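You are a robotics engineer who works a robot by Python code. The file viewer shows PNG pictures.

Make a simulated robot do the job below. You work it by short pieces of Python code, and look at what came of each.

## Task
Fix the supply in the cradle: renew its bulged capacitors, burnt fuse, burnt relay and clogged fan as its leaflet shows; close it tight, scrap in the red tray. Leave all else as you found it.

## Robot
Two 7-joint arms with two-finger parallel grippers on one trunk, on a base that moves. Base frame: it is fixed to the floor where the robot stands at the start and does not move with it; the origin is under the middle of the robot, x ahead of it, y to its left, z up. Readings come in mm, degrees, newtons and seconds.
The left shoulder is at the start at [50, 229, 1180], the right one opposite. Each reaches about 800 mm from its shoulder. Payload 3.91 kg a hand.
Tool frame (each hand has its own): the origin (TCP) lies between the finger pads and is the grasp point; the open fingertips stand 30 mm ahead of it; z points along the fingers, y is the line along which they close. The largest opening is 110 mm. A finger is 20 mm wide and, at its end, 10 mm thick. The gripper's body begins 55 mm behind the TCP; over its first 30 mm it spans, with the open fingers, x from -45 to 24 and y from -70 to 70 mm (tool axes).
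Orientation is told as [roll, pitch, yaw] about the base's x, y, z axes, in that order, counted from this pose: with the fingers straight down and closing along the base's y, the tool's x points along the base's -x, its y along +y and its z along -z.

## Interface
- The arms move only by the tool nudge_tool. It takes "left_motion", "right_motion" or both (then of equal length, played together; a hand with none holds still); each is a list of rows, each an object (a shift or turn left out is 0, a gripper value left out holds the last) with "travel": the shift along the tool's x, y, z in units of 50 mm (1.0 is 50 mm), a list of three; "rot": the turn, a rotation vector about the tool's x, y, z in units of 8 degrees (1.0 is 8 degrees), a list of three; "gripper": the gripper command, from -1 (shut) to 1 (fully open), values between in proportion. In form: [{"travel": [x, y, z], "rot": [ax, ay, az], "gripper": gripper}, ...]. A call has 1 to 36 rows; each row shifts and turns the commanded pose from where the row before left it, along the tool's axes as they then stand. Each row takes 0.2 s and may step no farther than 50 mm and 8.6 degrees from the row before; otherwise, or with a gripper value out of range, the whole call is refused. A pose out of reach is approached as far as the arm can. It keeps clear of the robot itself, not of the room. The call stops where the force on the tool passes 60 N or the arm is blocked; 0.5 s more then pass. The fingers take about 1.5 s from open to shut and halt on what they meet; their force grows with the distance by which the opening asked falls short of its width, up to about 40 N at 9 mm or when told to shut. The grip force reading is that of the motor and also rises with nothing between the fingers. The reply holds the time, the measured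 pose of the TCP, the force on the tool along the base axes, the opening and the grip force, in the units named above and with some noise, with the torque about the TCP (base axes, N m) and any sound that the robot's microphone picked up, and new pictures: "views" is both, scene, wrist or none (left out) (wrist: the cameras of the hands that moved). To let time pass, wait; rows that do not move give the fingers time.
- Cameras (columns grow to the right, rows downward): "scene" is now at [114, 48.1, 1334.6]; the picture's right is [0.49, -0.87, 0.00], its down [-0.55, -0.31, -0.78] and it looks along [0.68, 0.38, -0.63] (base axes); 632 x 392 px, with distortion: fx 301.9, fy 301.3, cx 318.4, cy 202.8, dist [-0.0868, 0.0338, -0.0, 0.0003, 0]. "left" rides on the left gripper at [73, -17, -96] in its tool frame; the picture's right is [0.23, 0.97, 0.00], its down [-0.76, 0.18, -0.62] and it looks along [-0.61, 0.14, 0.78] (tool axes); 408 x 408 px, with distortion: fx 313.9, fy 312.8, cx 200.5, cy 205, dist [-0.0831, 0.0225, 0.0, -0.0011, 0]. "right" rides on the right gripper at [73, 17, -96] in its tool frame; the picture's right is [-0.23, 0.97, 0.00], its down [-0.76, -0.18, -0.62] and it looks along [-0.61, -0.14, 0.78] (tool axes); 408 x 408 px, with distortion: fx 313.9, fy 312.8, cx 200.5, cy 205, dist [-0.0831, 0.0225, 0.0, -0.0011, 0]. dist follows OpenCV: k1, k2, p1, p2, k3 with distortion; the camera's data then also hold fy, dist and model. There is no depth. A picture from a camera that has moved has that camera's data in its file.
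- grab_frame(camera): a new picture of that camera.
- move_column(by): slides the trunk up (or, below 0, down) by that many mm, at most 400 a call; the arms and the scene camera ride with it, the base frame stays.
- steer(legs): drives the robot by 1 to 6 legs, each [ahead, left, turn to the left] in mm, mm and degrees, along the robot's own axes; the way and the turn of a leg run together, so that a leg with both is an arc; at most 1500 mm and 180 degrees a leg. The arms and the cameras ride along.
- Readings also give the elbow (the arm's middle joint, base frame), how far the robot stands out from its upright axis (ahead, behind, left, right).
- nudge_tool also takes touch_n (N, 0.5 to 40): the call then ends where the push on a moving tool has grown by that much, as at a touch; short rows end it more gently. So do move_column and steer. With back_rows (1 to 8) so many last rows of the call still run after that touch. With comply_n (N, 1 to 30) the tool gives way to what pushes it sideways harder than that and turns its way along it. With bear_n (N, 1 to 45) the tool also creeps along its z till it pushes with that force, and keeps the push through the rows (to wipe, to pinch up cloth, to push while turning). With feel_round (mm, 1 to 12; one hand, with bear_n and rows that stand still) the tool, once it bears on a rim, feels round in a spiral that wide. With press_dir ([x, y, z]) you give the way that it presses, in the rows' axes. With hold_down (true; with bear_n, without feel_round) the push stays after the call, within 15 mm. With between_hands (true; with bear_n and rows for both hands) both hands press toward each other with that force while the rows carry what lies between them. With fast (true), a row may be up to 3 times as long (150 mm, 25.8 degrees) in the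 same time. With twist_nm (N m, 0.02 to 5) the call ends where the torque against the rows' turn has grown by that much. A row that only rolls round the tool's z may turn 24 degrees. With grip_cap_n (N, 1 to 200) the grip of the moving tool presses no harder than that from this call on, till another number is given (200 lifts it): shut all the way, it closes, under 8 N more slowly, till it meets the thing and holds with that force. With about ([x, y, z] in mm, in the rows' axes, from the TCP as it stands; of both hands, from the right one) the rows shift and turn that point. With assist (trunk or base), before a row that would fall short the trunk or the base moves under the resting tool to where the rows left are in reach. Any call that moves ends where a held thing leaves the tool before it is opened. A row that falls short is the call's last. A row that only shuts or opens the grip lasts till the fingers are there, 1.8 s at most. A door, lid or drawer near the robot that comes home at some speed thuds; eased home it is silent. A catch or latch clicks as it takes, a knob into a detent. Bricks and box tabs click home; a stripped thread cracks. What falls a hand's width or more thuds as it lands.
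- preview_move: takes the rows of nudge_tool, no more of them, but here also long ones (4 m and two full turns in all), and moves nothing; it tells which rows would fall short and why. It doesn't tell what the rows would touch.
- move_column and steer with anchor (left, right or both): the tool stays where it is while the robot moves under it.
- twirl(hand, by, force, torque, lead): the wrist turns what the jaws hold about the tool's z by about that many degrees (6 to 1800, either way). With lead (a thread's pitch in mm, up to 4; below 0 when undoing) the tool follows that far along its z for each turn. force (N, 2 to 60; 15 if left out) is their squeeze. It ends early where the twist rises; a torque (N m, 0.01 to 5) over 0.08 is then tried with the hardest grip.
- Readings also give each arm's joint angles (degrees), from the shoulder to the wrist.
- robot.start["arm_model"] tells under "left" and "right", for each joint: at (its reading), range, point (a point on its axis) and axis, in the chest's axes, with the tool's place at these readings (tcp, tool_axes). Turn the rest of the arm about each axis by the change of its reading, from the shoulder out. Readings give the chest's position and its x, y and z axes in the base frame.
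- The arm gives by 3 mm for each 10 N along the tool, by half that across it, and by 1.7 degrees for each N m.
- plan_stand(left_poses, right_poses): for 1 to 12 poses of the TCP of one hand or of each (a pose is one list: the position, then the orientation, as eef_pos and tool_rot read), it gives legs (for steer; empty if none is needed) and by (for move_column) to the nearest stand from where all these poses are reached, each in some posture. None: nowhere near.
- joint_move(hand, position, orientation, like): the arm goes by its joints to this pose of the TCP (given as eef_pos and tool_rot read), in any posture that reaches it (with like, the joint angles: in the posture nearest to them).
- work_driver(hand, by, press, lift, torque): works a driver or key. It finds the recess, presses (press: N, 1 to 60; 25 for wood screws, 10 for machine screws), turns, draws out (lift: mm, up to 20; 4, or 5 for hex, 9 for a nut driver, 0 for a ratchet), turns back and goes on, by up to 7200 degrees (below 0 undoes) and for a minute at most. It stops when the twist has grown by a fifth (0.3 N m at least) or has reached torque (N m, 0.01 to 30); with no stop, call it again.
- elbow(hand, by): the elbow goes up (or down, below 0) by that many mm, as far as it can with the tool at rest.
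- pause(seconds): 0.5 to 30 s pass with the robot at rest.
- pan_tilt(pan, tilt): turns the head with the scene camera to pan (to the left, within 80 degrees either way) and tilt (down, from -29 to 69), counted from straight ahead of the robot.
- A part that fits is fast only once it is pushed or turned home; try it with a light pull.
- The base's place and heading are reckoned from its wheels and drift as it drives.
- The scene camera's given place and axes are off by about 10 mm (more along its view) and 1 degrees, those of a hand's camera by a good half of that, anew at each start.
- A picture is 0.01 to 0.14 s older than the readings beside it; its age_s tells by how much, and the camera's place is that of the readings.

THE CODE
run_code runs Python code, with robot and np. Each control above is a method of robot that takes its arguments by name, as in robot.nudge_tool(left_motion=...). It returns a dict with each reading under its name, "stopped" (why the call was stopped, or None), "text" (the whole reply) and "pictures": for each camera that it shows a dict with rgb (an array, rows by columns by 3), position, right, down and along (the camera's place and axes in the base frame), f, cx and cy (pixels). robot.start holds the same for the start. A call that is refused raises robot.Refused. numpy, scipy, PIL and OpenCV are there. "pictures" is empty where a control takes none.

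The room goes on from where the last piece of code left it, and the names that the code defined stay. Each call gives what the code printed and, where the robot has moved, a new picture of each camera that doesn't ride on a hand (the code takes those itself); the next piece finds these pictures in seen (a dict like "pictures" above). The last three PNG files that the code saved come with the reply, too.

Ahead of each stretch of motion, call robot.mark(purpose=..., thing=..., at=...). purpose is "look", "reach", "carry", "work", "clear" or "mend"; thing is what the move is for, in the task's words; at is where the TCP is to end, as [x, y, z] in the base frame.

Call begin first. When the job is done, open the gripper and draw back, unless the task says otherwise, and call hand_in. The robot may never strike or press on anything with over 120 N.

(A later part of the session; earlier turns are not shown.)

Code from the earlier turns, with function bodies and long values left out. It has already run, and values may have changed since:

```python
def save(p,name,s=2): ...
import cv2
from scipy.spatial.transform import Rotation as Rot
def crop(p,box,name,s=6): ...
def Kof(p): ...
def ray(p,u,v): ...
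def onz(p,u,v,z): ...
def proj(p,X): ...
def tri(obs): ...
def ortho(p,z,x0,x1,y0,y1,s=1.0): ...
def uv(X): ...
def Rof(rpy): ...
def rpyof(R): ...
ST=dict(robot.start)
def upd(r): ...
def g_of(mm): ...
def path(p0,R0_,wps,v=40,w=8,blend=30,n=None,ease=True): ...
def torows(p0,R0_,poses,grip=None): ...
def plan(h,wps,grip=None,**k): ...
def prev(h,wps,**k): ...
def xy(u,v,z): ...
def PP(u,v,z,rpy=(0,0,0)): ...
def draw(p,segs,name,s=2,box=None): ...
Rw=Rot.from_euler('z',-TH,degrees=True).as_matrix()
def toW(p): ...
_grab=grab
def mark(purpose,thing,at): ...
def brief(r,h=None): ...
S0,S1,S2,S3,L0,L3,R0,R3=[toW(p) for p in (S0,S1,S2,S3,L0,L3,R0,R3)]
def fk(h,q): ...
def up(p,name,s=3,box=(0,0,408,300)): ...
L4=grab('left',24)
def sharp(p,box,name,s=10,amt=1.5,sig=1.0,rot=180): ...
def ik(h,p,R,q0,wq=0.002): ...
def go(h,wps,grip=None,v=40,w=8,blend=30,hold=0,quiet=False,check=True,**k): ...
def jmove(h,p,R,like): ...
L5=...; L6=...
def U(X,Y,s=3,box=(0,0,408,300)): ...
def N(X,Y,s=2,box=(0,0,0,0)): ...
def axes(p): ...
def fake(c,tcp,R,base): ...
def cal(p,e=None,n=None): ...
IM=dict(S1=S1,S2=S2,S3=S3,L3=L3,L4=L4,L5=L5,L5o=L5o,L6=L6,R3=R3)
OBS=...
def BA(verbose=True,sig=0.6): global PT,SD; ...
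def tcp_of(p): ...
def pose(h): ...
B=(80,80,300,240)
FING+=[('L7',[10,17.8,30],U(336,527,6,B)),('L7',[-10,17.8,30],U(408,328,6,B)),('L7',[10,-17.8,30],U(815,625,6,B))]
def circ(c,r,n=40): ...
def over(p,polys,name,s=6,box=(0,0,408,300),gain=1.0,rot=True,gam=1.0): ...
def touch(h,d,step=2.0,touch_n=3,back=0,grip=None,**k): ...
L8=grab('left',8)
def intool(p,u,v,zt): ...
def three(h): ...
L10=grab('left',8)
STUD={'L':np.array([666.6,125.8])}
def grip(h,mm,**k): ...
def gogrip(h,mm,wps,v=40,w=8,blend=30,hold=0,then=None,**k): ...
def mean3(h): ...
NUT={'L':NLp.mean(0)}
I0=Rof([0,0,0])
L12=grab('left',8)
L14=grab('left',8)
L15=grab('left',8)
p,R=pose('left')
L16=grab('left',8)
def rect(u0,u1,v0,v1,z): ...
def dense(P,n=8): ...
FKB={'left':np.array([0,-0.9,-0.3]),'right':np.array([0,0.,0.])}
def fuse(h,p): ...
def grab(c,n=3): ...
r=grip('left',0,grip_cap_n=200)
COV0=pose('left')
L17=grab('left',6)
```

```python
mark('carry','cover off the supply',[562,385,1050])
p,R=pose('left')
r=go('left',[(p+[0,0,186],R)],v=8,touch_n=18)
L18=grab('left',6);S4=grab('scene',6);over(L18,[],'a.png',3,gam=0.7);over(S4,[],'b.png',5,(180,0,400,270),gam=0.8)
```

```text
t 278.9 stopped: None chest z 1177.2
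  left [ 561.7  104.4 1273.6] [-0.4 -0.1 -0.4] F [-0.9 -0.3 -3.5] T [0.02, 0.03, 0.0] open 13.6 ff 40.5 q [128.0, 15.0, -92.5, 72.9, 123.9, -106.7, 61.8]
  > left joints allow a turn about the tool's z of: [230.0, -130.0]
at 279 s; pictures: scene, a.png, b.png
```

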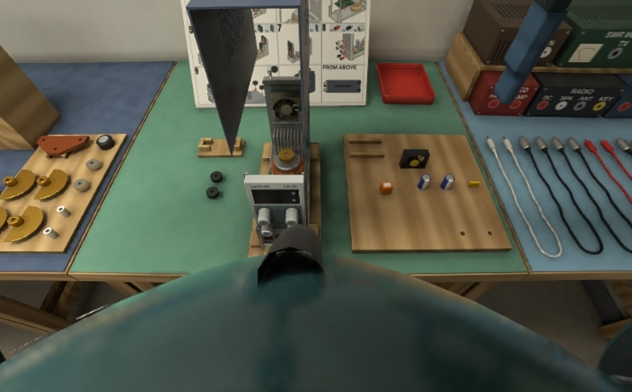

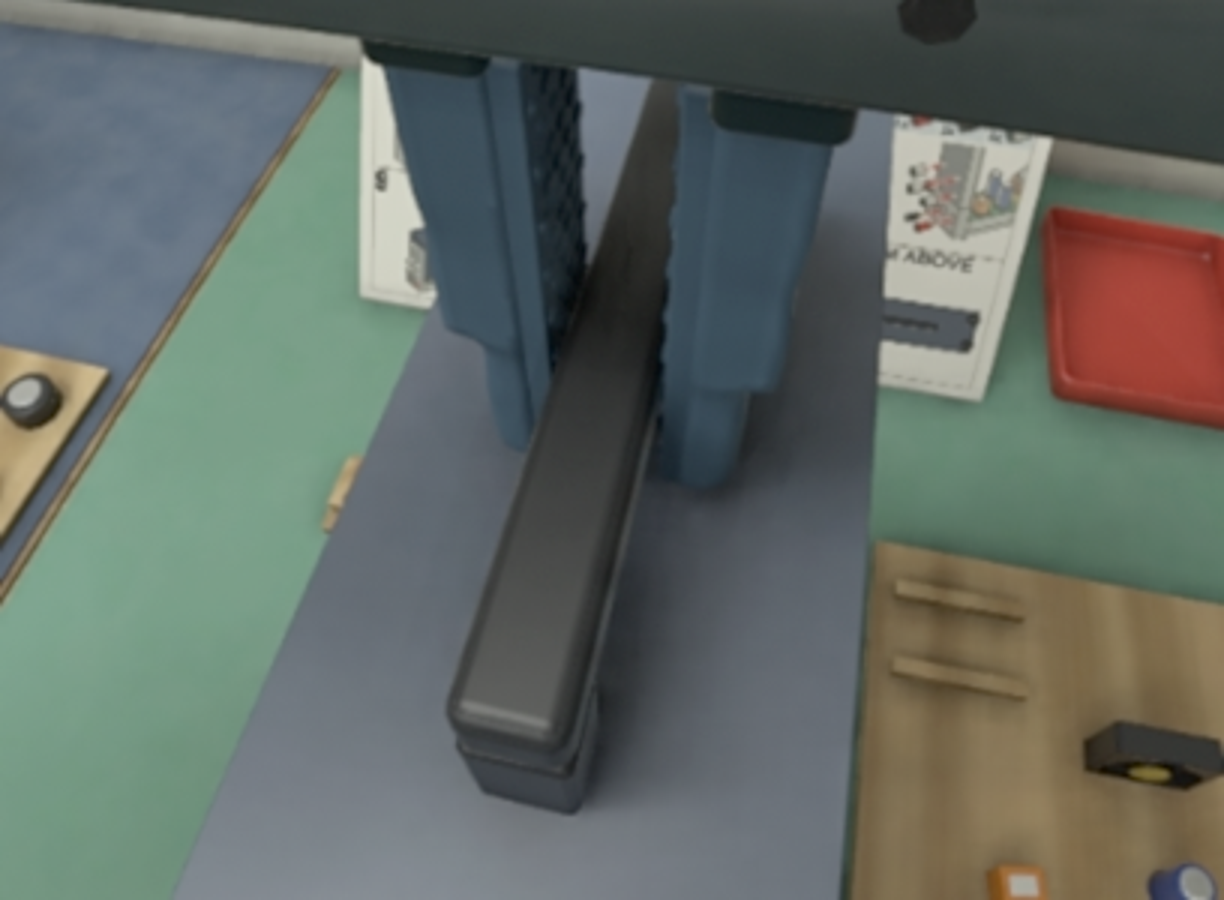

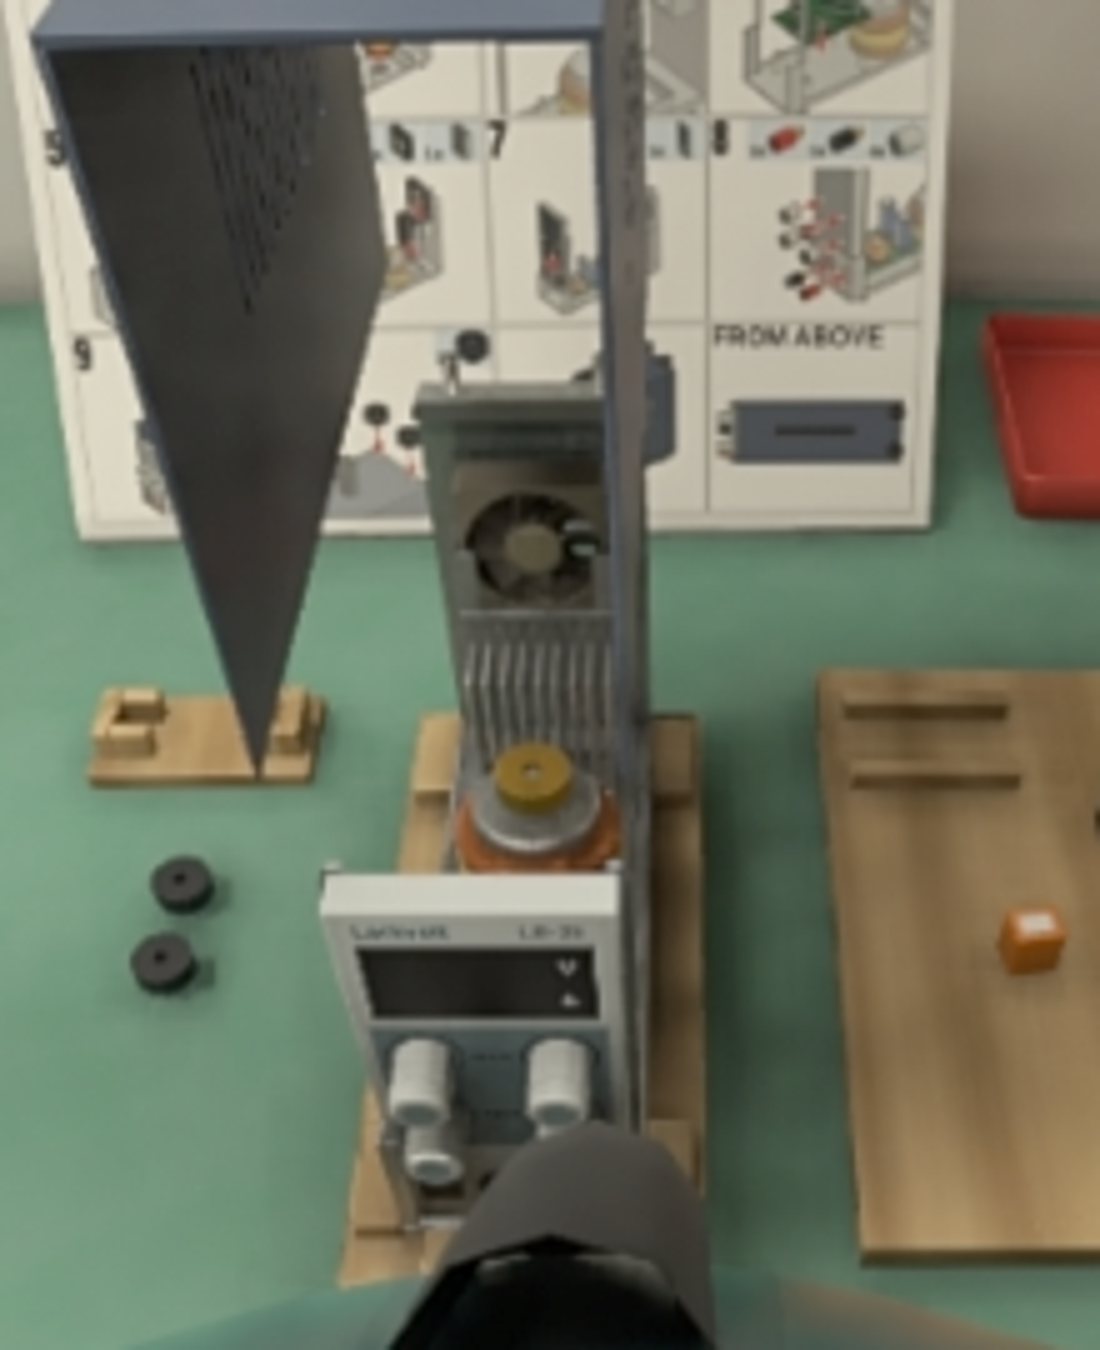

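```python
def onv(p,u,v,y): d=ray(p,u,v);return p['position']+d*(y-p['position'][1])/d[1]
def onu(p,u,v,x): d=ray(p,u,v);return p['position']+d*(x-p['position'][0])/d[0]
b4=(180,0,400,270)
c1=onu(cal(S4),*N(258,778,5,b4),453.5);c2=onu(cal(S4),*N(384,262,5,b4),674.8);print(c1,c2,onu(cal(S4),*N(33,40,5,b4),453.5))
assert min(c1[2],c2[2])>1070
Rc=COV0[1]
r=go('left',[([562,390,1274],Rc),([562,390,1068],Rc)],v=36,blend=60)
r=touch('left',[0,0,-34],step=3,touch_n=5)
COV1=pose('left');L19=grab('left',6);over(L19,[],'a.png',3,gam=0.7)
S5=grab('scene',8);over(S5,[],'b.png',7,(225,60,345,250),gam=0.8)
```

```text
[ 453.5  143.9 1086.6] [ 674.8  142.7 1087.9] [ 453.5  143.6 1234.7]
t 282.3 stopped: None chest z 1176.4
  left [ 561.2  388.6 1069. ] [-0.4 -0.2  0. ] F [-0.3 -0.  -3.7] T [0.02, -0.02, 0.01] open 13.6 ff 40.0 q [126.3, 62.4, -120.7, 103.8, 106.2, -88.1, 36.8]
  > left joints allow a turn about the tool's z of: [210.0, -140.0]
t 284.9 stopped: stopped in row 10 (left hand): the force on the tool changed by as much as was asked; the commanded pose now lies on the row's line, as far along as the tool got chest z 1176.3
  left [ 561.6  389.5 1047.7] [-0.3 -0.2 -0. ] F [-0.3  0.1 -2.1] T [0.04, -0.15, 0.0] open 13.6 ff 40.1 q [123.6, 62.9, -121.0, 104.6, 104.2, -85.7, 37.1]
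  > left joints allow a turn about the tool's z of: [210.0, -140.0]
  > stopped in row 10 (left hand): the force on the tool changed by as much as was asked; the commanded pose now lies on the row's line, as far along as the tool got
at 285 s; pictures: scene, a.png, b.png
```

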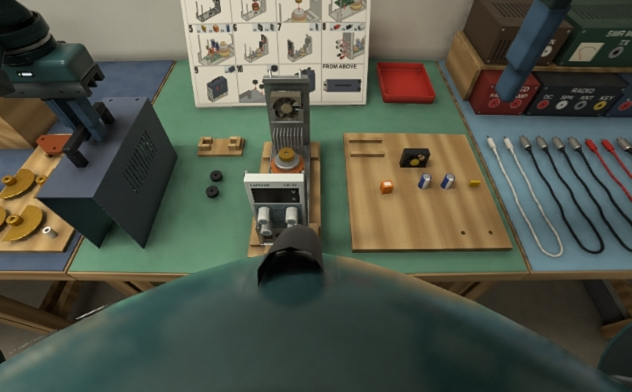

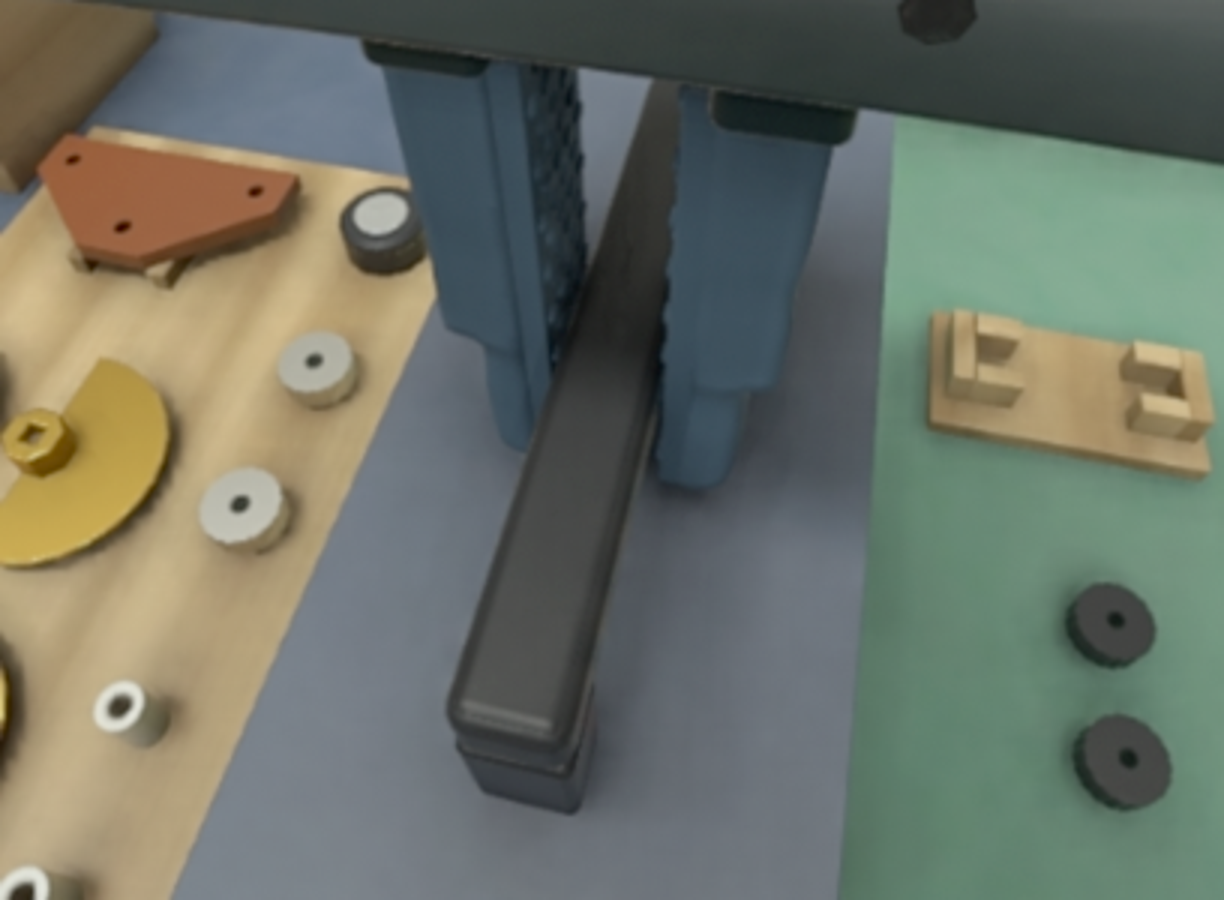

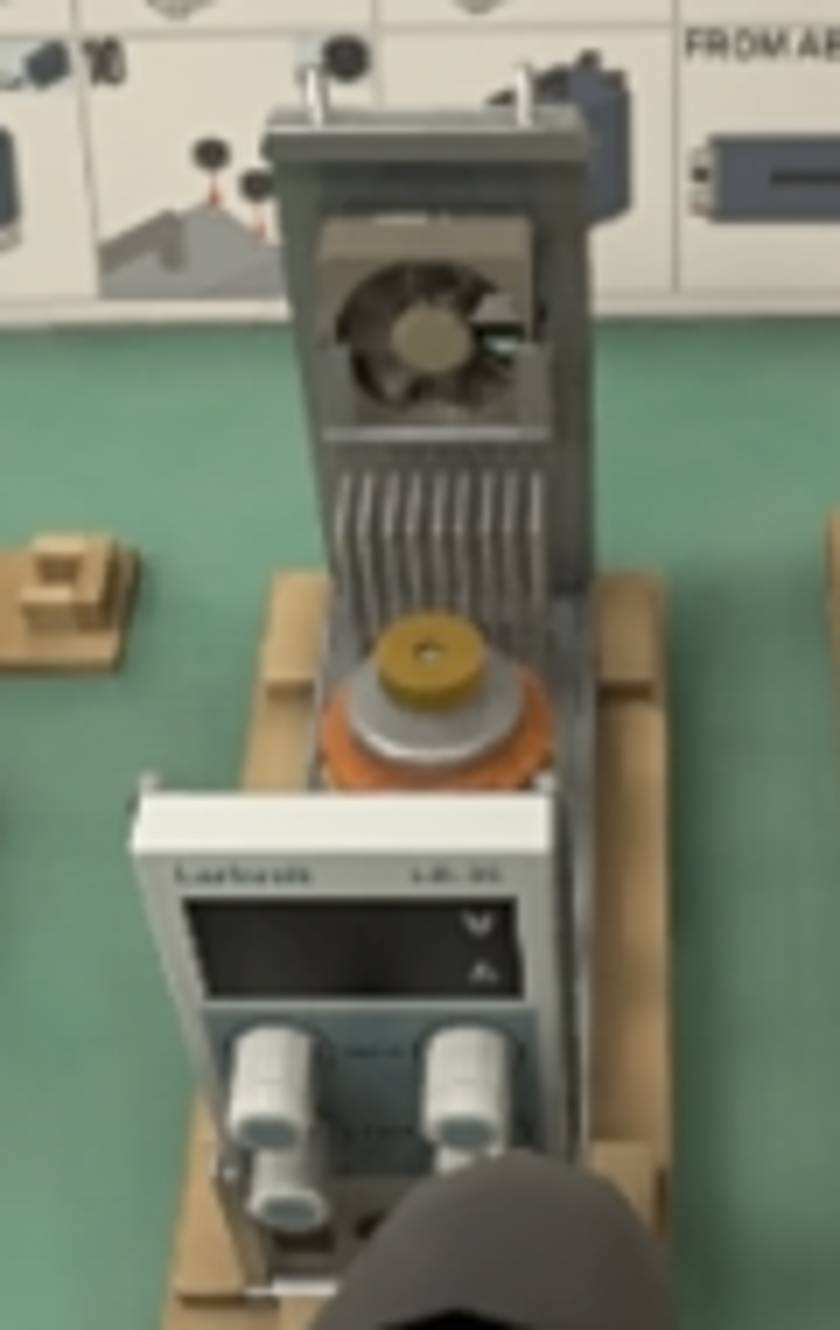

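```python
mark('clear','cover',[562,390,1100])
grip('left',45)
Rl=Rof([0,-15,-90])
mark('look','circuit board behind the front panel',[535,205,1020])
r=go('left',[([562,390,1110],Rc),([545,270,1100],Rof([0,-6,-55])),([535,205,1020],Rl)],blend=40,v=36,grip=110)
L20=grab('left',12);over(L20,[],'a.png',3,gam=0.8)
```

```text
t 288.9 stopped: None chest z 1176.5
  left [ 536.4  205.4 1019.8] [ -0.  -15.2 -90.2] F [-0.6 -0.9 -0.9] T [-0.0, -0.01, -0.02] open 110.2 ff 0.0 q [109.0, 49.3, -107.8, 114.3, 107.5, -68.8, -29.7]
  > left joints allow a turn about the tool's z of: [140.0, -220.0]
at 289 s; pictures: scene, a.png
```

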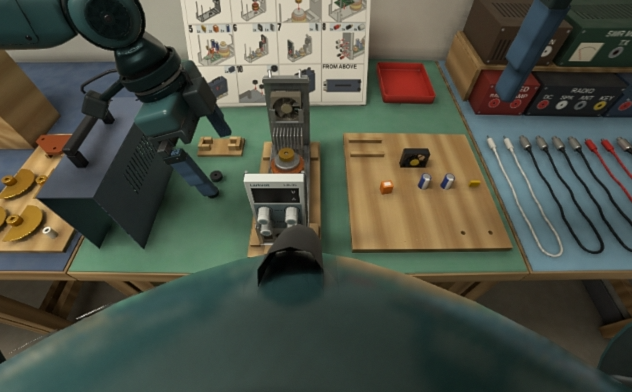

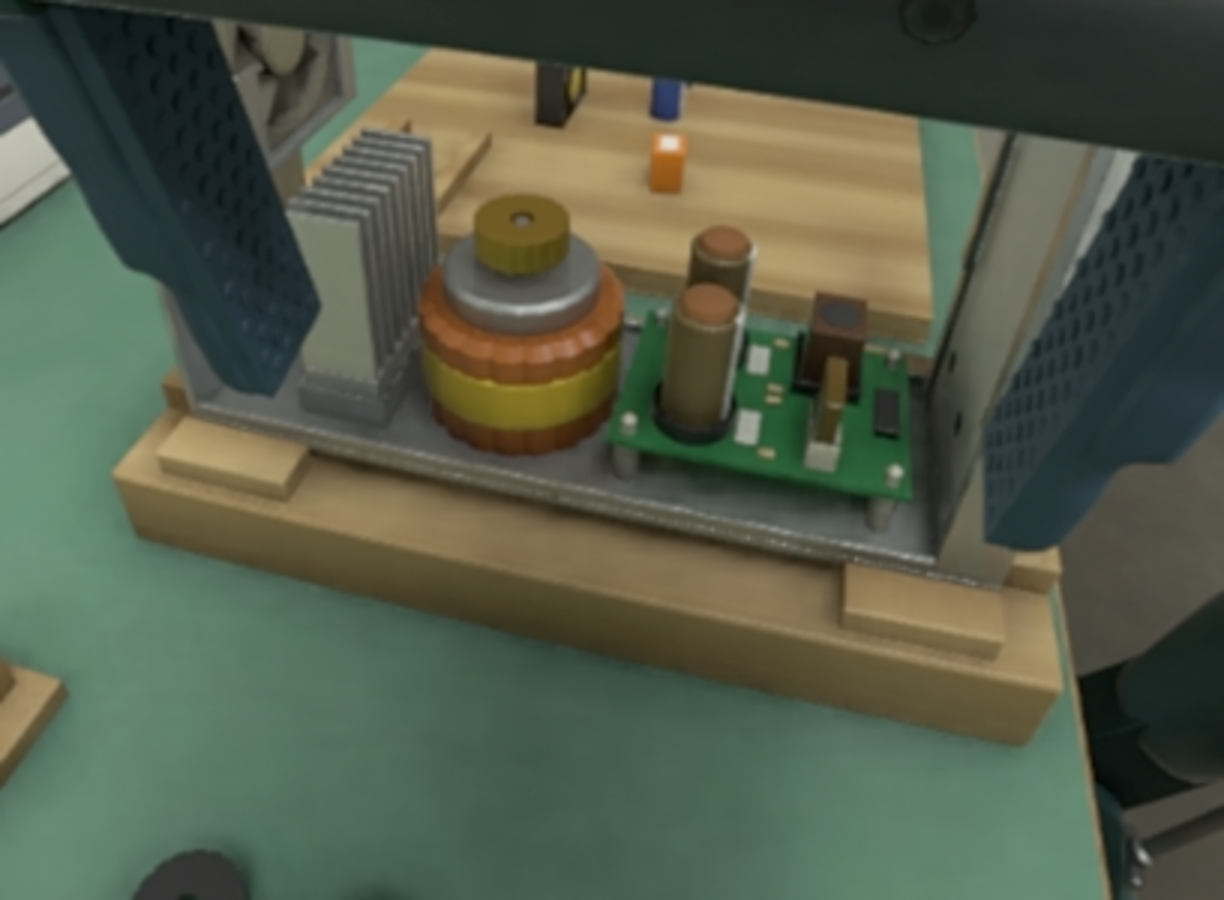

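```python
B2=(85,115,225,235)
over(L20,[],'a.png',9,B2,gam=0.75)
q=cal(L20)
print('tr nut',tri([(q,*U(522,217)),(cal(S5),*N(430,651,7,(225,60)))]))
for z in (905,910,915): print(z,[onz(q,*U(*x),z) for x in [(609,441),(910,496),(906,352),(655,312)]])
print('chassis edge',onv(q,*U(195,410),140),onv(q,*U(935,562),140), 'panel bottom',onv(q,*U(938,570),140),onv(q,*U(1000,585),140))
for nm,x,v in (('capL',(707,302),118),('capR',(723,243),86),('relay',(840,312),86),('fuse',(835,370),118),('hs',(292,207),130),('hs2',(357,215),130)):
    print(nm,onv(q,*U(*x),v))
b5=(225,60)
for u in (445,450,455): print('panel top',[onu(cal(S5),*N(*x,7,b5),u) for x in [(133,852),(552,852)]])
print([onz(cal(S5),*N(*x,7,b5),1048) for x in [(133,852),(552,852),(140,795),(552,795),(149,780),(545,780)]])
print('rear flange',[onz(cal(S5),*N(*x,7,b5),1048.5) for x in [(266,128),(590,128),(270,112),(582,112)]])
```

```text
tr nut (array([582.2, 101.2, 960.8]), [array([-0.4, -0.6]), array([ 0.1, -0.3])])
905 [array([551.7, 120.2, 905. ]), array([468.8, 118.9, 905. ]), array([468.2,  55.8, 905. ]), array([550.3,  58.2, 905. ])]
910 [array([550.8, 125.1, 910. ]), array([470.1, 123.8, 910. ]), array([469.6,  62.4, 910. ]), array([549.5,  64.7, 910. ])]
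915 [array([549.9, 130. , 915. ]), array([471.5, 128.7, 915. ]), array([471. ,  68.9, 915. ]), array([548.7,  71.3, 915. ])]
chassis edge [668.  140.  903.8] [463.1 140.  905. ] panel bottom [461.6 140.  902.2] [445.7 140.  901.1]
capL [530.3 118.  956.6]
capR [530.1  86.  953.8]
relay [495.1  86.  937.7]
fuse [496.4 118.  942.7]
hs [631.9 130.  972. ]
hs2 [614.7 130.  972.9]
panel top [array([ 445. ,  135.7, 1050.1]), array([ 445. ,   66.4, 1049.7])]
panel top [array([ 450. ,  137.6, 1044.1]), array([ 450. ,   66.7, 1043.7])]
panel top [array([ 455. ,  139.4, 1038.2]), array([ 455. ,   67. , 1037.7])]
[array([ 446.8,  136.4, 1048. ]), array([ 446.4,   66.5, 1048. ]), array([ 459.4,  136.9, 1048. ]), array([ 459. ,   66.7, 1048. ]), array([ 462.8,  135.8, 1048. ]), array([ 462.4,   68. , 1048. ])]
rear flange [array([ 662.8,  136.9, 1048.5]), array([ 662. ,   62.6, 1048.5]), array([ 669.5,  136.7, 1048.5]), array([ 668.7,   64.6, 1048.5])]
at 289 s; pictures: a.png
```

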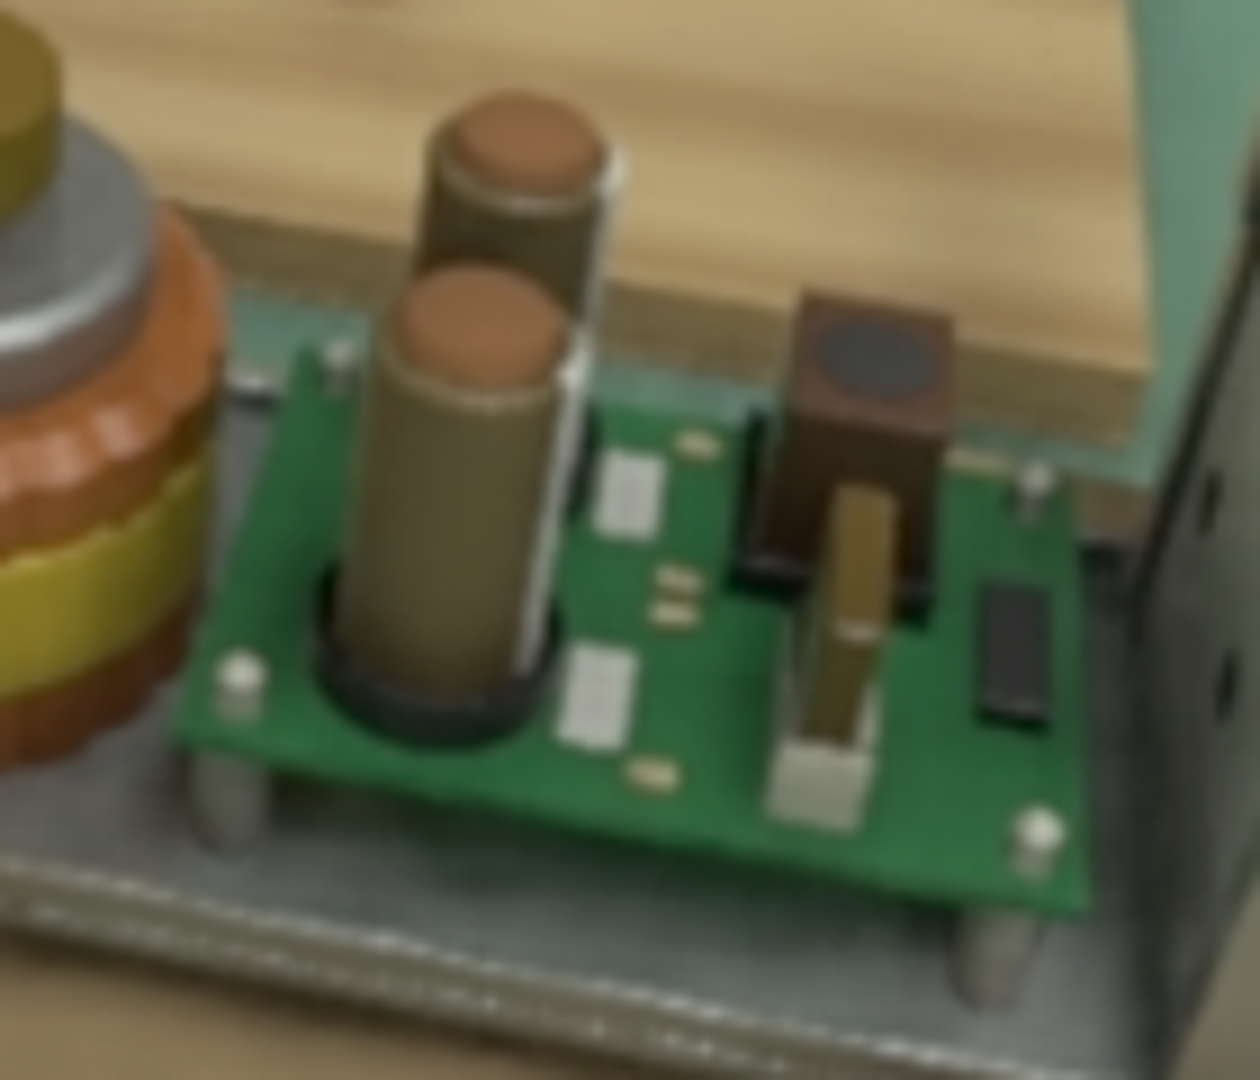

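```python
def Rs(phi,yaw=0): return Rof([0,phi,-90+yaw])
def tipto(tip,R): return np.array(tip,float)-30*R[:,2]
q0=ST['right_joint angles']
for nm,tip,R in [('capR',[530,92,945],Rs(55)),('capL',[530,122,945],Rs(62)),('fuse',[496,119,935],Rs(57)),('spare cap',[578,-190,893],Rs(62)),('spare fuse',[578,-245,878],Rs(57)),('tray',[890,-150,885],Rs(55,-90)),('tray2',[890,-150,885],Rs(55,-65))]:
    q,e=ik('right',tipto(tip,R),R,[80,40,-70,100,-50,30,-20]);print(nm,q,round(e,1),fk('right',q)[2][3])
R=Rs(55)
w=[([530,40,1000],R),(tipto([530,92,945],R),R),(tipto([530,92,1000],R),R),([620,-80,1000],Rs(55,-25)),(tipto([890,-150,930],Rs(55,-80)),Rs(55,-80))]
p,Rr=pose('right');rows=[];
for a,b in w:
    rows+=torows(p,Rr,[(np.array(a,float),b)]);p,Rr=np.array(a,float),b
print(robot.preview_move(right_motion=rows)['text'])
# finger profile from the left camera
for X in [(783,500),(852,507),(882,420),(925,416),(1035,180),(1075,175),(930,135)]:
    q=cal(L5);d=L5['R'].T@ray(q,*U(*X));o=L5['R'].T@(q['position']-L5['tcp']);print(X,o+d*(10-o[0])/d[0],o+d*(5-o[0])/d[0])
```

```text
capR [ 73.6  41.7 -90.1 110.7 -75.6  34.5 -37.1] 0.0 [ 409.4 -361.2 1107.1]
capL [ 68.5  38.4 -87.9 108.1 -72.4  29.2 -43. ] 0.0 [ 412.5 -346.7 1083.3]
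fuse [ 72.   39.4 -93.2 115.5 -86.8  28.4 -26.5] 0.0 [ 414.  -351.5 1097.7]
spare cap [ 50.6  64.1 -68.   80.6 -38.4  69.1 -98.1] 0.0 [ 296.7 -441.  1085.8]
spare fuse [  52.9   65.8  -70.5   73.8  -40.4   74.4 -101.8] 0.0 [ 293.8 -445.  1094.6]
tray [  64.6   23.5  -71.4   54.5 -152.8   38.2   50.3] 0.0 [ 440.8 -276.2 1056.9]
tray2 [ 74.8  27.6 -94.   44.8 -73.9  18.8 -21.1] 0.0 [ 448.3 -295.8 1100.8]
every row is in reach
(783, 500) [ 10.  -26.3  28.9] [  5.  -27.   38.5]
(852, 507) [ 10. -36.  27.] [  5.  -37.4  36.3]
(882, 420) [ 10.  -35.2   3.3] [  5.  -36.5  10.9]
(925, 416) [ 10.  -39.8   0.7] [  5.  -41.5   8.1]
(1035, 180) [ 10.  -39.7 -39. ] [  5.  -41.4 -34.7]
(1075, 175) [ 10.  -42.8 -40.3] [  5.  -44.7 -36.1]
(930, 135) [ 10.  -29.7 -42.2] [  5.  -30.6 -38.1]
at 289 s; pictures: scene
```

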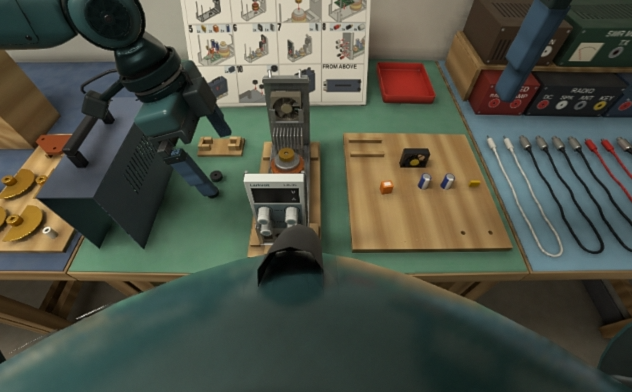

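```python
mark('reach','right bulged capacitor',tipto([530,92,945],Rs(55)))
r=go('right',[([525,22,995],Rs(55))],grip=70,v=30,w=7.5)
R4=grab('right',12);over(R4,[],'a.png',3,gam=0.8);print(three('right'))
S6=grab('scene',4);L21=grab('left',8);over(L21,[],'b.png',3,gam=0.8)
```

```text
t 292.4 stopped: None chest z 1176.3
  right [524.1  22.  994.6] [ -0.   55.2 -90. ] F [0.1 0.7 0.2] T [-0.03, -0.01, 0.02] open 70.0 ff 0.0 q [86.4, 50.2, -99.8, 115.5, -59.8, 32.7, -47.2]
  > right joints allow a turn about the tool's z of: [290.0, -130.0]
[[524.2  22.5 995.7]
 [524.1  22.  994.6]
 [524.8  21.2 994.8]]
at 292 s; pictures: scene, a.png, b.png
```

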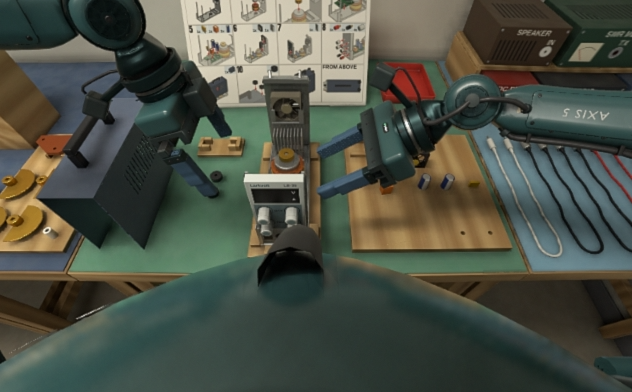

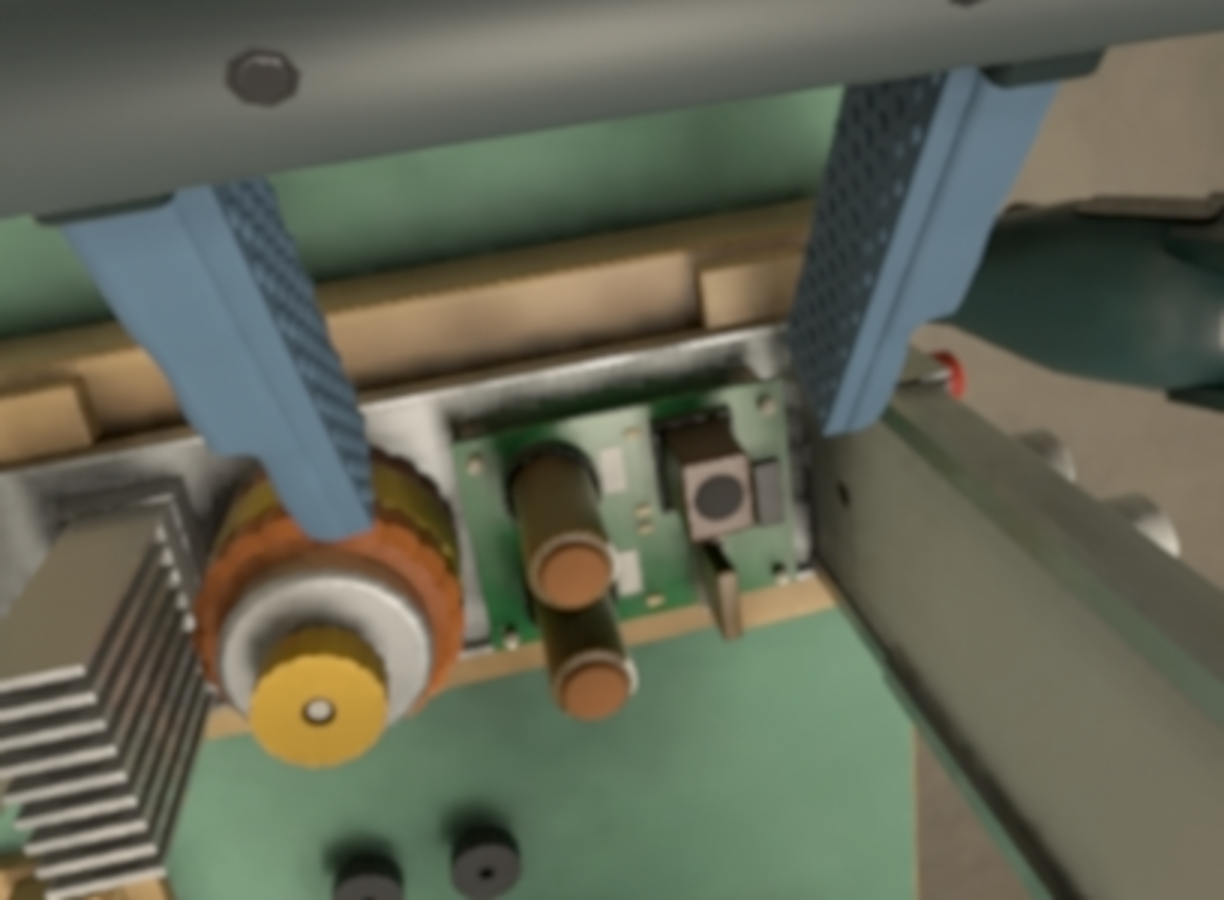

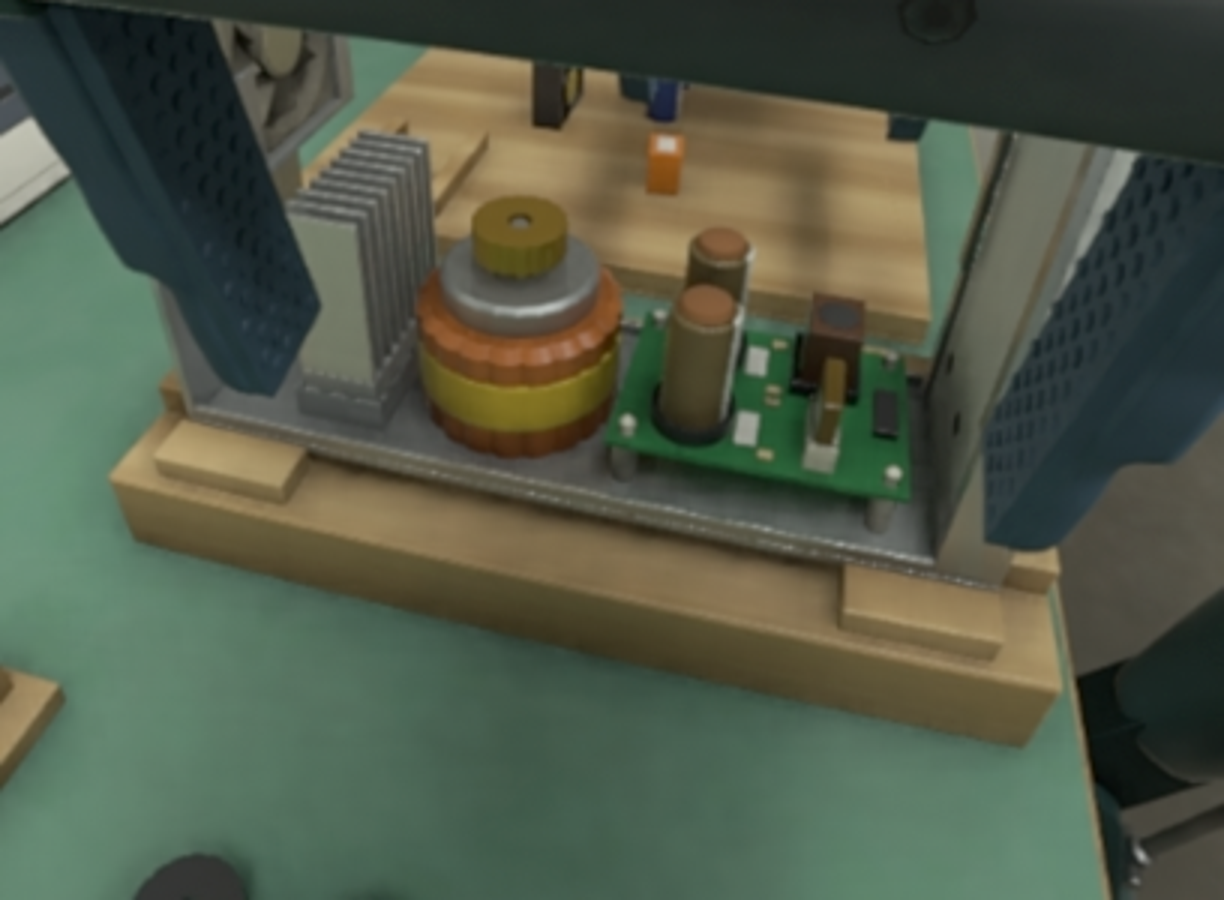

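```python
B3=(120,55,270,185)
def shp(p,amt=1.2,sig=1.2):
    q=dict(p);im=p['rgb'].astype(np.float32);q['rgb']=np.clip(im+amt*(im-cv2.GaussianBlur(im,(0,0),sig)),0,255).astype(np.uint8);return q
R4=grab('right',24)
over(shp(R4),[],'a.png',9,B3,gam=0.8)
B4=(230,0,370,140)
over(shp(R4),[],'b.png',8,B4,gam=0.8)
```

```text
at 292 s; pictures: a.png, b.png
```

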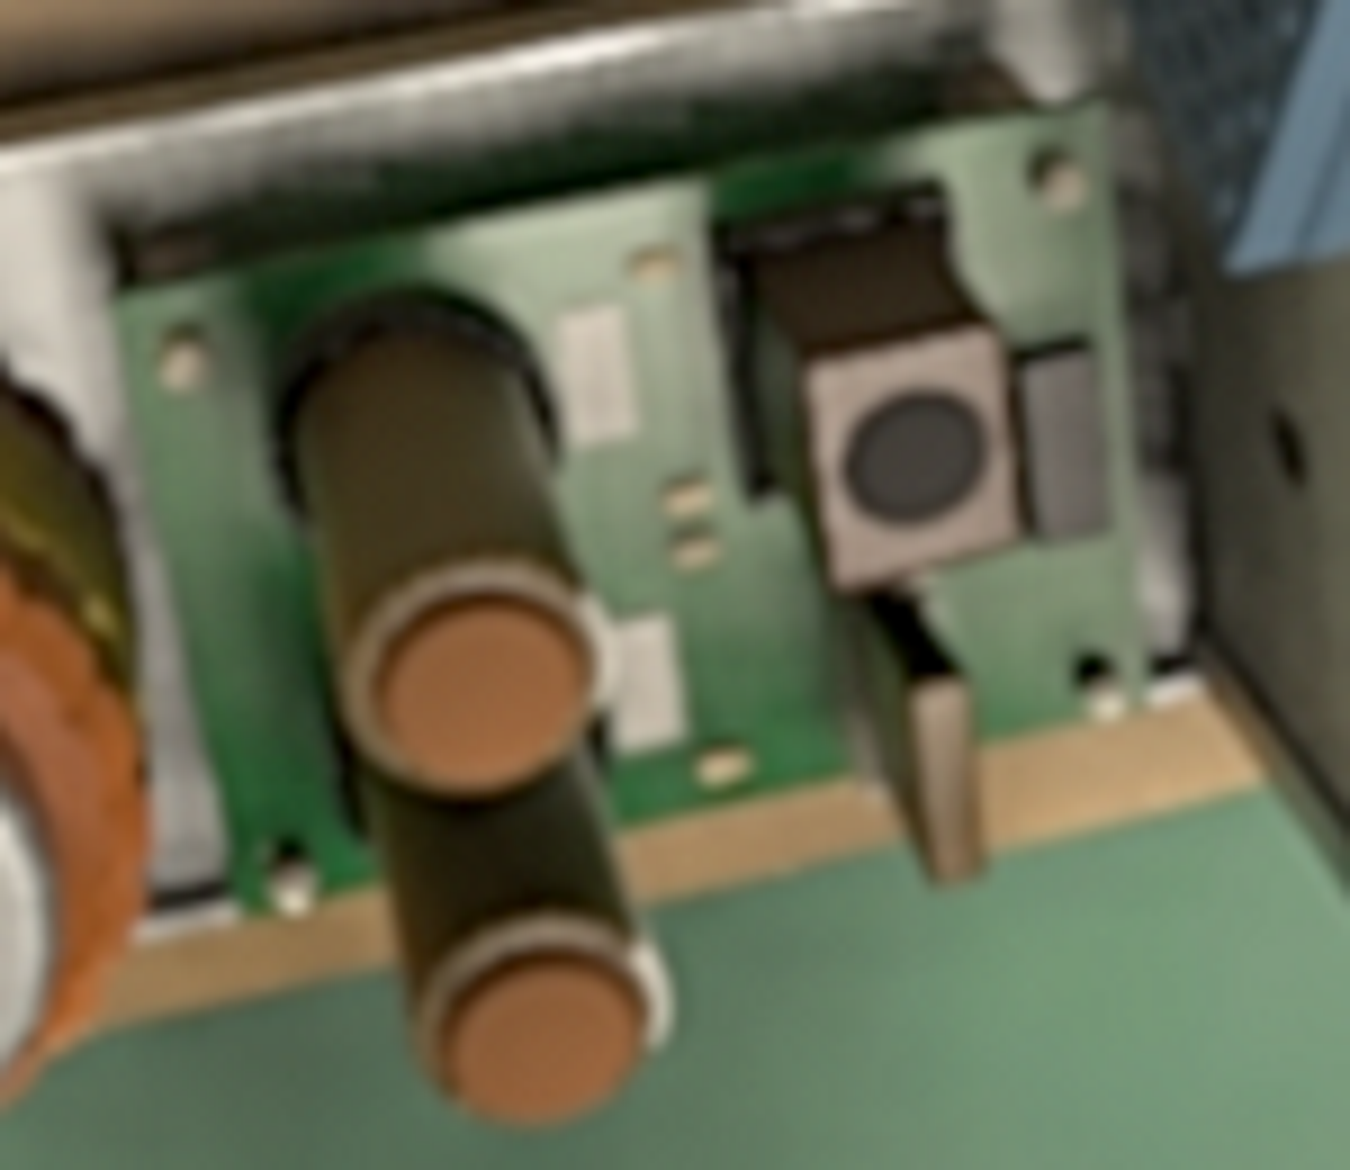

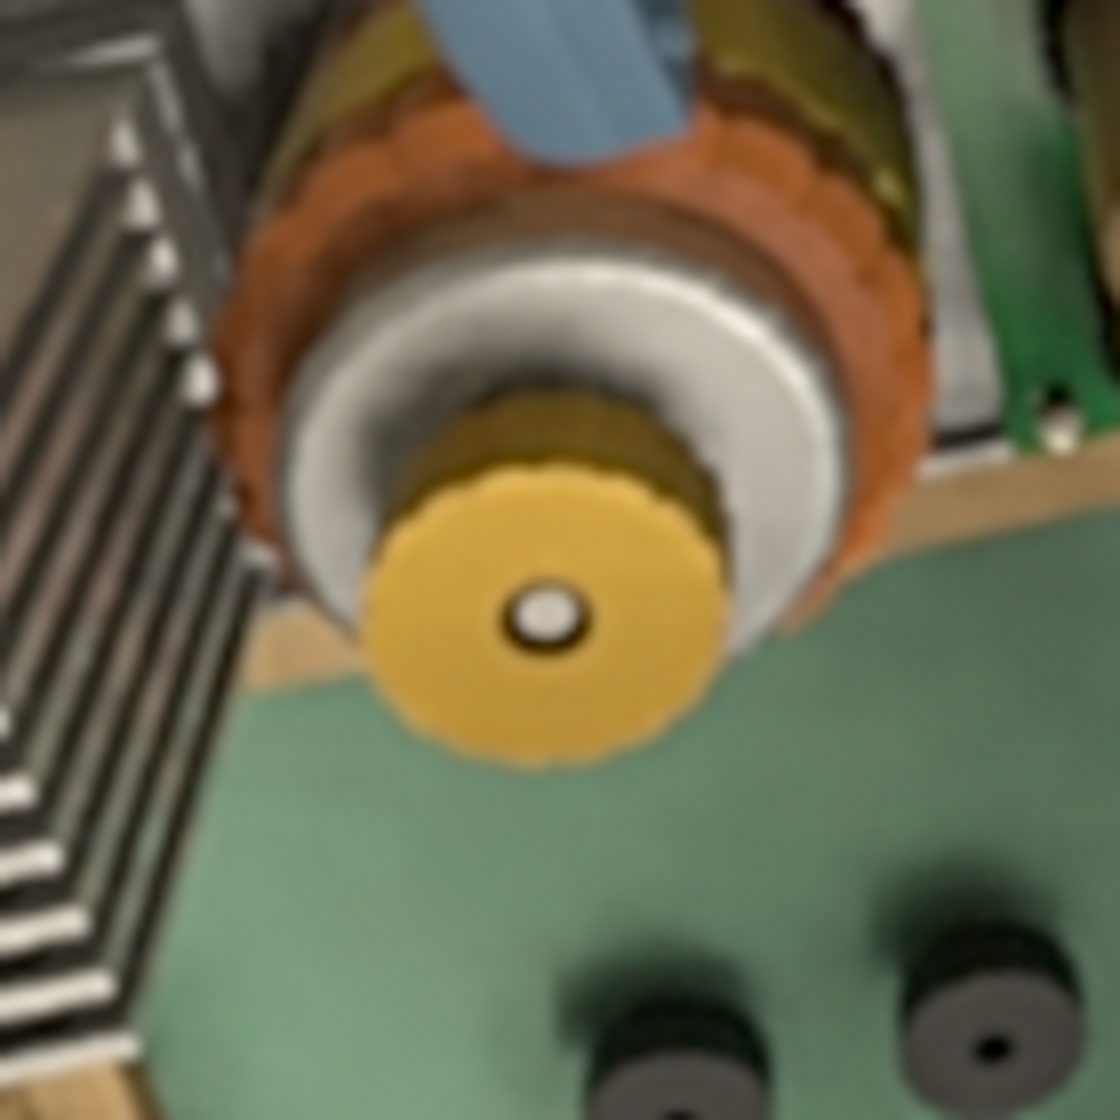

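```python
def refuse(n,p,*others):
    t=np.mean([p['tcp']]+[np.array(o,float) for o in others],0);IM[n]=fake(p['cam'],t,p['R'],p)
fb=FKB['left']
refuse('L8',L8,[666.8,126.5,1082.6],np.array([667.1,127.5,1082.4])+fb)
refuse('L10',L10,[667.2,126,1091.5],np.array([666.6,125.9,1091.2])+fb)
refuse('L12',L12,[666.1,78.3,1103.4],np.array([665.2,79.5,1103.2])+fb)
refuse('L14',L14,[667.8,78.3,1084.3],np.array([668.2,79,1084.7])+fb)
refuse('L15',L15,[667,78.5,1090.9],np.array([666.5,80.6,1091])+fb)
refuse('L16',L16,[560.1,102.3,1122.3],np.array([561.2,102.3,1121.5])+fb)
refuse('L5',L5,[658.8,137.4,1152.1],np.array([658.6,138.7,1150.5])+fb)
refuse('L4',L4,[735.9,246,1126.3]);refuse('L6',L6,[540.8,320.5,1159.5]);refuse('R3',R3,[445.2,-170.1,1199.8],[445.1,-171.5,1198.2])
IM.update(L17=L17,L19=L19,L20=L20,R4=R4,S5=S5)
pairs=dict(capR=((483,692),(529,140)),capL=((545,1035),(482,322)),relay=((916,457),(876,357)),relRR=((805,368),(805,291)),relFR=((993,320),(957,317)),relFL=((1019,536),(948,437)),relRL=((836,588),(786,410)),
 fuseR=((940,685),(865,488)),fuseL=((956,878),(856,630)),padR=((598,376),(629,494)),padL=((645,683),(596,696)),r1=((653,266),(697,444)),r2=((688,499),(678,579)),r3=((696,553),(673,612)),r4=((724,767),(652,773)),
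 pinRR=((183,365),(341,354)),pinFR=((1063,184),(1036,481)),pinRL=((291,890),(240,673)),pinFL=((1105,701),(1039,828)))
for k,(a,b) in pairs.items(): OBS[k]=dict(R4=U(*a,9,B3),L20=U(*b,9,B2))
OBS['trnut']=dict(R4=U(547,618,8,B4),L20=U(522,217),S5=N(430,651,7,b5))
OBS['tabR']=dict(R4=U(993,1048,8,B4),L16=U(250,620),L17=U(213,589),L19=U(1128,759))
OBS['tabL']=dict(R4=U(678,1118,8,B4),L16=U(293,525),L17=U(262,489),L19=U(1116,620))
OBS['studL']['S5']=N(312,70,7,b5)
OBS['bBL'].update(L16=U(958,396),L17=U(972,355))
OBS['sprel']=dict(L20=U(668,144),R3=N(584,241),S3=N(773,371))
FING+=[('R4',[10,35.3,30],U(693,133,8,B4)),('R4',[10,-35.3,30],U(1226,272,9,B3))]
BA(True)
for k in list(pairs)+['trnut','tabR','tabL','sprel','nutL','nutR']: print(k,PT[k],SD[k])
```

```text
scene [6.34, 4.79, -18.37, -0.17, 0.6, 0.13] [1.75, 2.49, 1.67, 0.26, 0.19, 0.17]
left [0.36, -1.57, -2.29, -0.77, -0.01, 0.13] [0.38, 0.52, 0.89, 0.12, 0.1, 0.11]
right [-3.49, 2.83, -4.53, -0.07, -0.44, 0.14] [0.93, 0.96, 1.37, 0.22, 0.23, 0.24]
S1 {} [0.37, -1.8, 0.2, -0.06, 0.17, 0.13]
S2 {} [-0.52, -0.05, 0.1, 0.01, 0.18, 0.08]
S3 {} [0.06, 0.05, -0.09, -0.0, -0.03, -0.03]
L3 {} [-0.07, 0.23, -0.0, -0.14, -0.04, -0.02]
L4 {} [0.01, -0.38, 0.01, 0.13, -0.02, 0.02]
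L5 {} [-0.02, 0.67, 0.19, -0.09, 0.05, -0.09]
L5o {} [0.04, 0.43, -0.15, -0.13, 0.03, -0.03]
L6 {} [-0.27, 0.01, -0.08, 0.01, -0.2, -0.03]
R3 {} [-0.06, -0.05, 0.09, 0.04, -0.05, -0.05]
L7 {} [0.42, -0.32, -0.18, 0.02, 0.09, 0.03]
L8 {} [-0.34, 0.05, 0.0, -0.06, -0.03, 0.04]
L10 {} [-0.04, -0.02, 0.11, 0.05, 0.03, 0.02]
L11 {} [-0.06, -0.23, 0.0, 0.04, -0.01, 0.01]
L12 {} [0.34, -0.1, 0.09, 0.01, 0.06, -0.01]
L14 {} [0.36, 0.13, -0.08, -0.05, 0.02, 0.01]
L15 {} [-0.36, -0.17, -0.06, 0.04, -0.05, -0.01]
L16 {} [0.17, 0.06, -0.06, -0.02, 0.07, 0.01]
L17 {} [0.16, 0.05, -0.03, -0.01, 0.06, 0.03]
L19 {} [-0.11, -0.08, -0.08, 0.03, -0.04, -0.0]
L20 {} [-0.02, -0.34, 0.17, 0.14, -0.01, 0.02]
R4 {} [0.02, 0.14, -0.14, -0.05, 0.02, 0.06]
S5 {} [-0.03, -0.0, -0.02, 0.01, -0.01, -0.0]
finger L5 [10, 25.25, 30] [-1.5 -1.1]
finger L5 [-10, 25.25, 30] [-1.8  2. ]
finger L5 [10, -25.25, 30] [ 2.1 -0.2]
finger L7 [10, 17.8, 30] [-1.1 -0.5]
finger L7 [-10, 17.8, 30] [-1.3  0.6]
finger L7 [10, -17.8, 30] [ 2.1 -0. ]
finger R4 [10, 35.3, 30] [-0.2 -0.3]
finger R4 [10, -35.3, 30] [0.1 0. ]
capR [529.6  88.1 954.5] [0.6 0.8 0.9]
capL [529.7 116.5 954.4] [0.5 0.7 0.9]
relay [495.   88.3 937.5] [0.6 0.8 1. ]
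relRR [502.1  79.4 937.2] [0.6 0.8 1. ]
relFR [487.8  79.  936.9] [0.7 0.8 1. ]
relFL [487.8  97.3 936.7] [0.6 0.8 1. ]
relRL [502.2  97.9 937. ] [0.6 0.8 1. ]
fuseR [495.2 107.9 937.6] [0.6 0.8 1. ]
fuseL [495.4 126.  937.1] [0.6 0.8 0.9]
padR [514.6  88.  915.9] [0.6 0.8 1.1]
padL [514.6 116.9 915.7] [0.6 0.8 1. ]
r1 [509.   79.2 916.6] [0.6 0.8 1.1]
r2 [509.  100.2 916.7] [0.6 0.8 1. ]
r3 [509.  105.1 916.9] [0.6 0.8 1. ]
r4 [509.1 126.  916.6] [0.6 0.8 1. ]
pinRR [545.7  78.2 919. ] [0.6 0.8 1.1]
pinFR [476.   78.5 918.8] [0.7 0.9 1.1]
pinRL [545.8 126.3 919.2] [0.6 0.7 1. ]
pinFL [476.5 126.5 919.3] [0.7 0.8 1. ]
trnut [582.3 101.7 960.3] [0.6 0.7 0.9]
tabR [571.5 249.  872.3] [0.7 0.8 1.3]
tabL [611.1 249.2 871.9] [0.8 0.8 1.4]
sprel [568.8 -78.1 894.4] [1.  1.1 1.6]
nutL [ 666.7  125.9 1065.2] [0.8 0.4 1.3]
nutR [ 667.1   78.1 1064.4] [0.4 0.4 0.9]
at 292 s; pictures: none, as the robot has not moved
```

```python
CR=np.array([529.6,88.1,0]);CL=np.array([529.7,116.6,0]);Z=np.array([0,0,1.])
over(shp(R4),[circ(CR+952*Z,8.3),circ(CR+921*Z,10.5),circ(CL+952*Z,8.3),circ([582.3,101.8,938],29),circ([582.3,101.8,949],21)],'b.png',5,(110,30,360,200),gam=0.8)
R55=Rs(55)
gR=tipto(CR+941*Z,R55)+7*R55[:,2]
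mark('reach','right bulged capacitor',gR)
r=go('right',[(gR-28*R55[:,2]+[0,0,3],R55)],grip=24,v=8)
R5=grab('right',12);L22=grab('left',8)
over(shp(R5),[circ(CR+952*Z,8.3),circ(CL+952*Z,8.3)],'a.png',6,(100,50,310,210),gam=0.8);over(L22,[circ(CR+952*Z,8.3),circ(CL+952*Z,8.3),circ(CL+921*Z,10.5)],'c.png',8,(85,115,245,265),gam=0.75);print(three('right'))
```

```text
t 294.0 stopped: None chest z 1176.3
  right [529.8  45.9 973.1] [  0.1  54.7 -89.9] F [-1.   0.4 -0.2] T [-0.02, 0.02, -0.01] open 24.3 ff 0.0 q [84.9, 44.7, -101.6, 112.4, -63.1, 29.6, -45.0]
  > right joints allow a turn about the tool's z of: [300.0, -130.0]
[[530.   46.4 973.4]
 [529.8  45.9 973.1]
 [530.   45.9 973.1]]
at 294 s; pictures: scene, b.png, a.png, c.png
```

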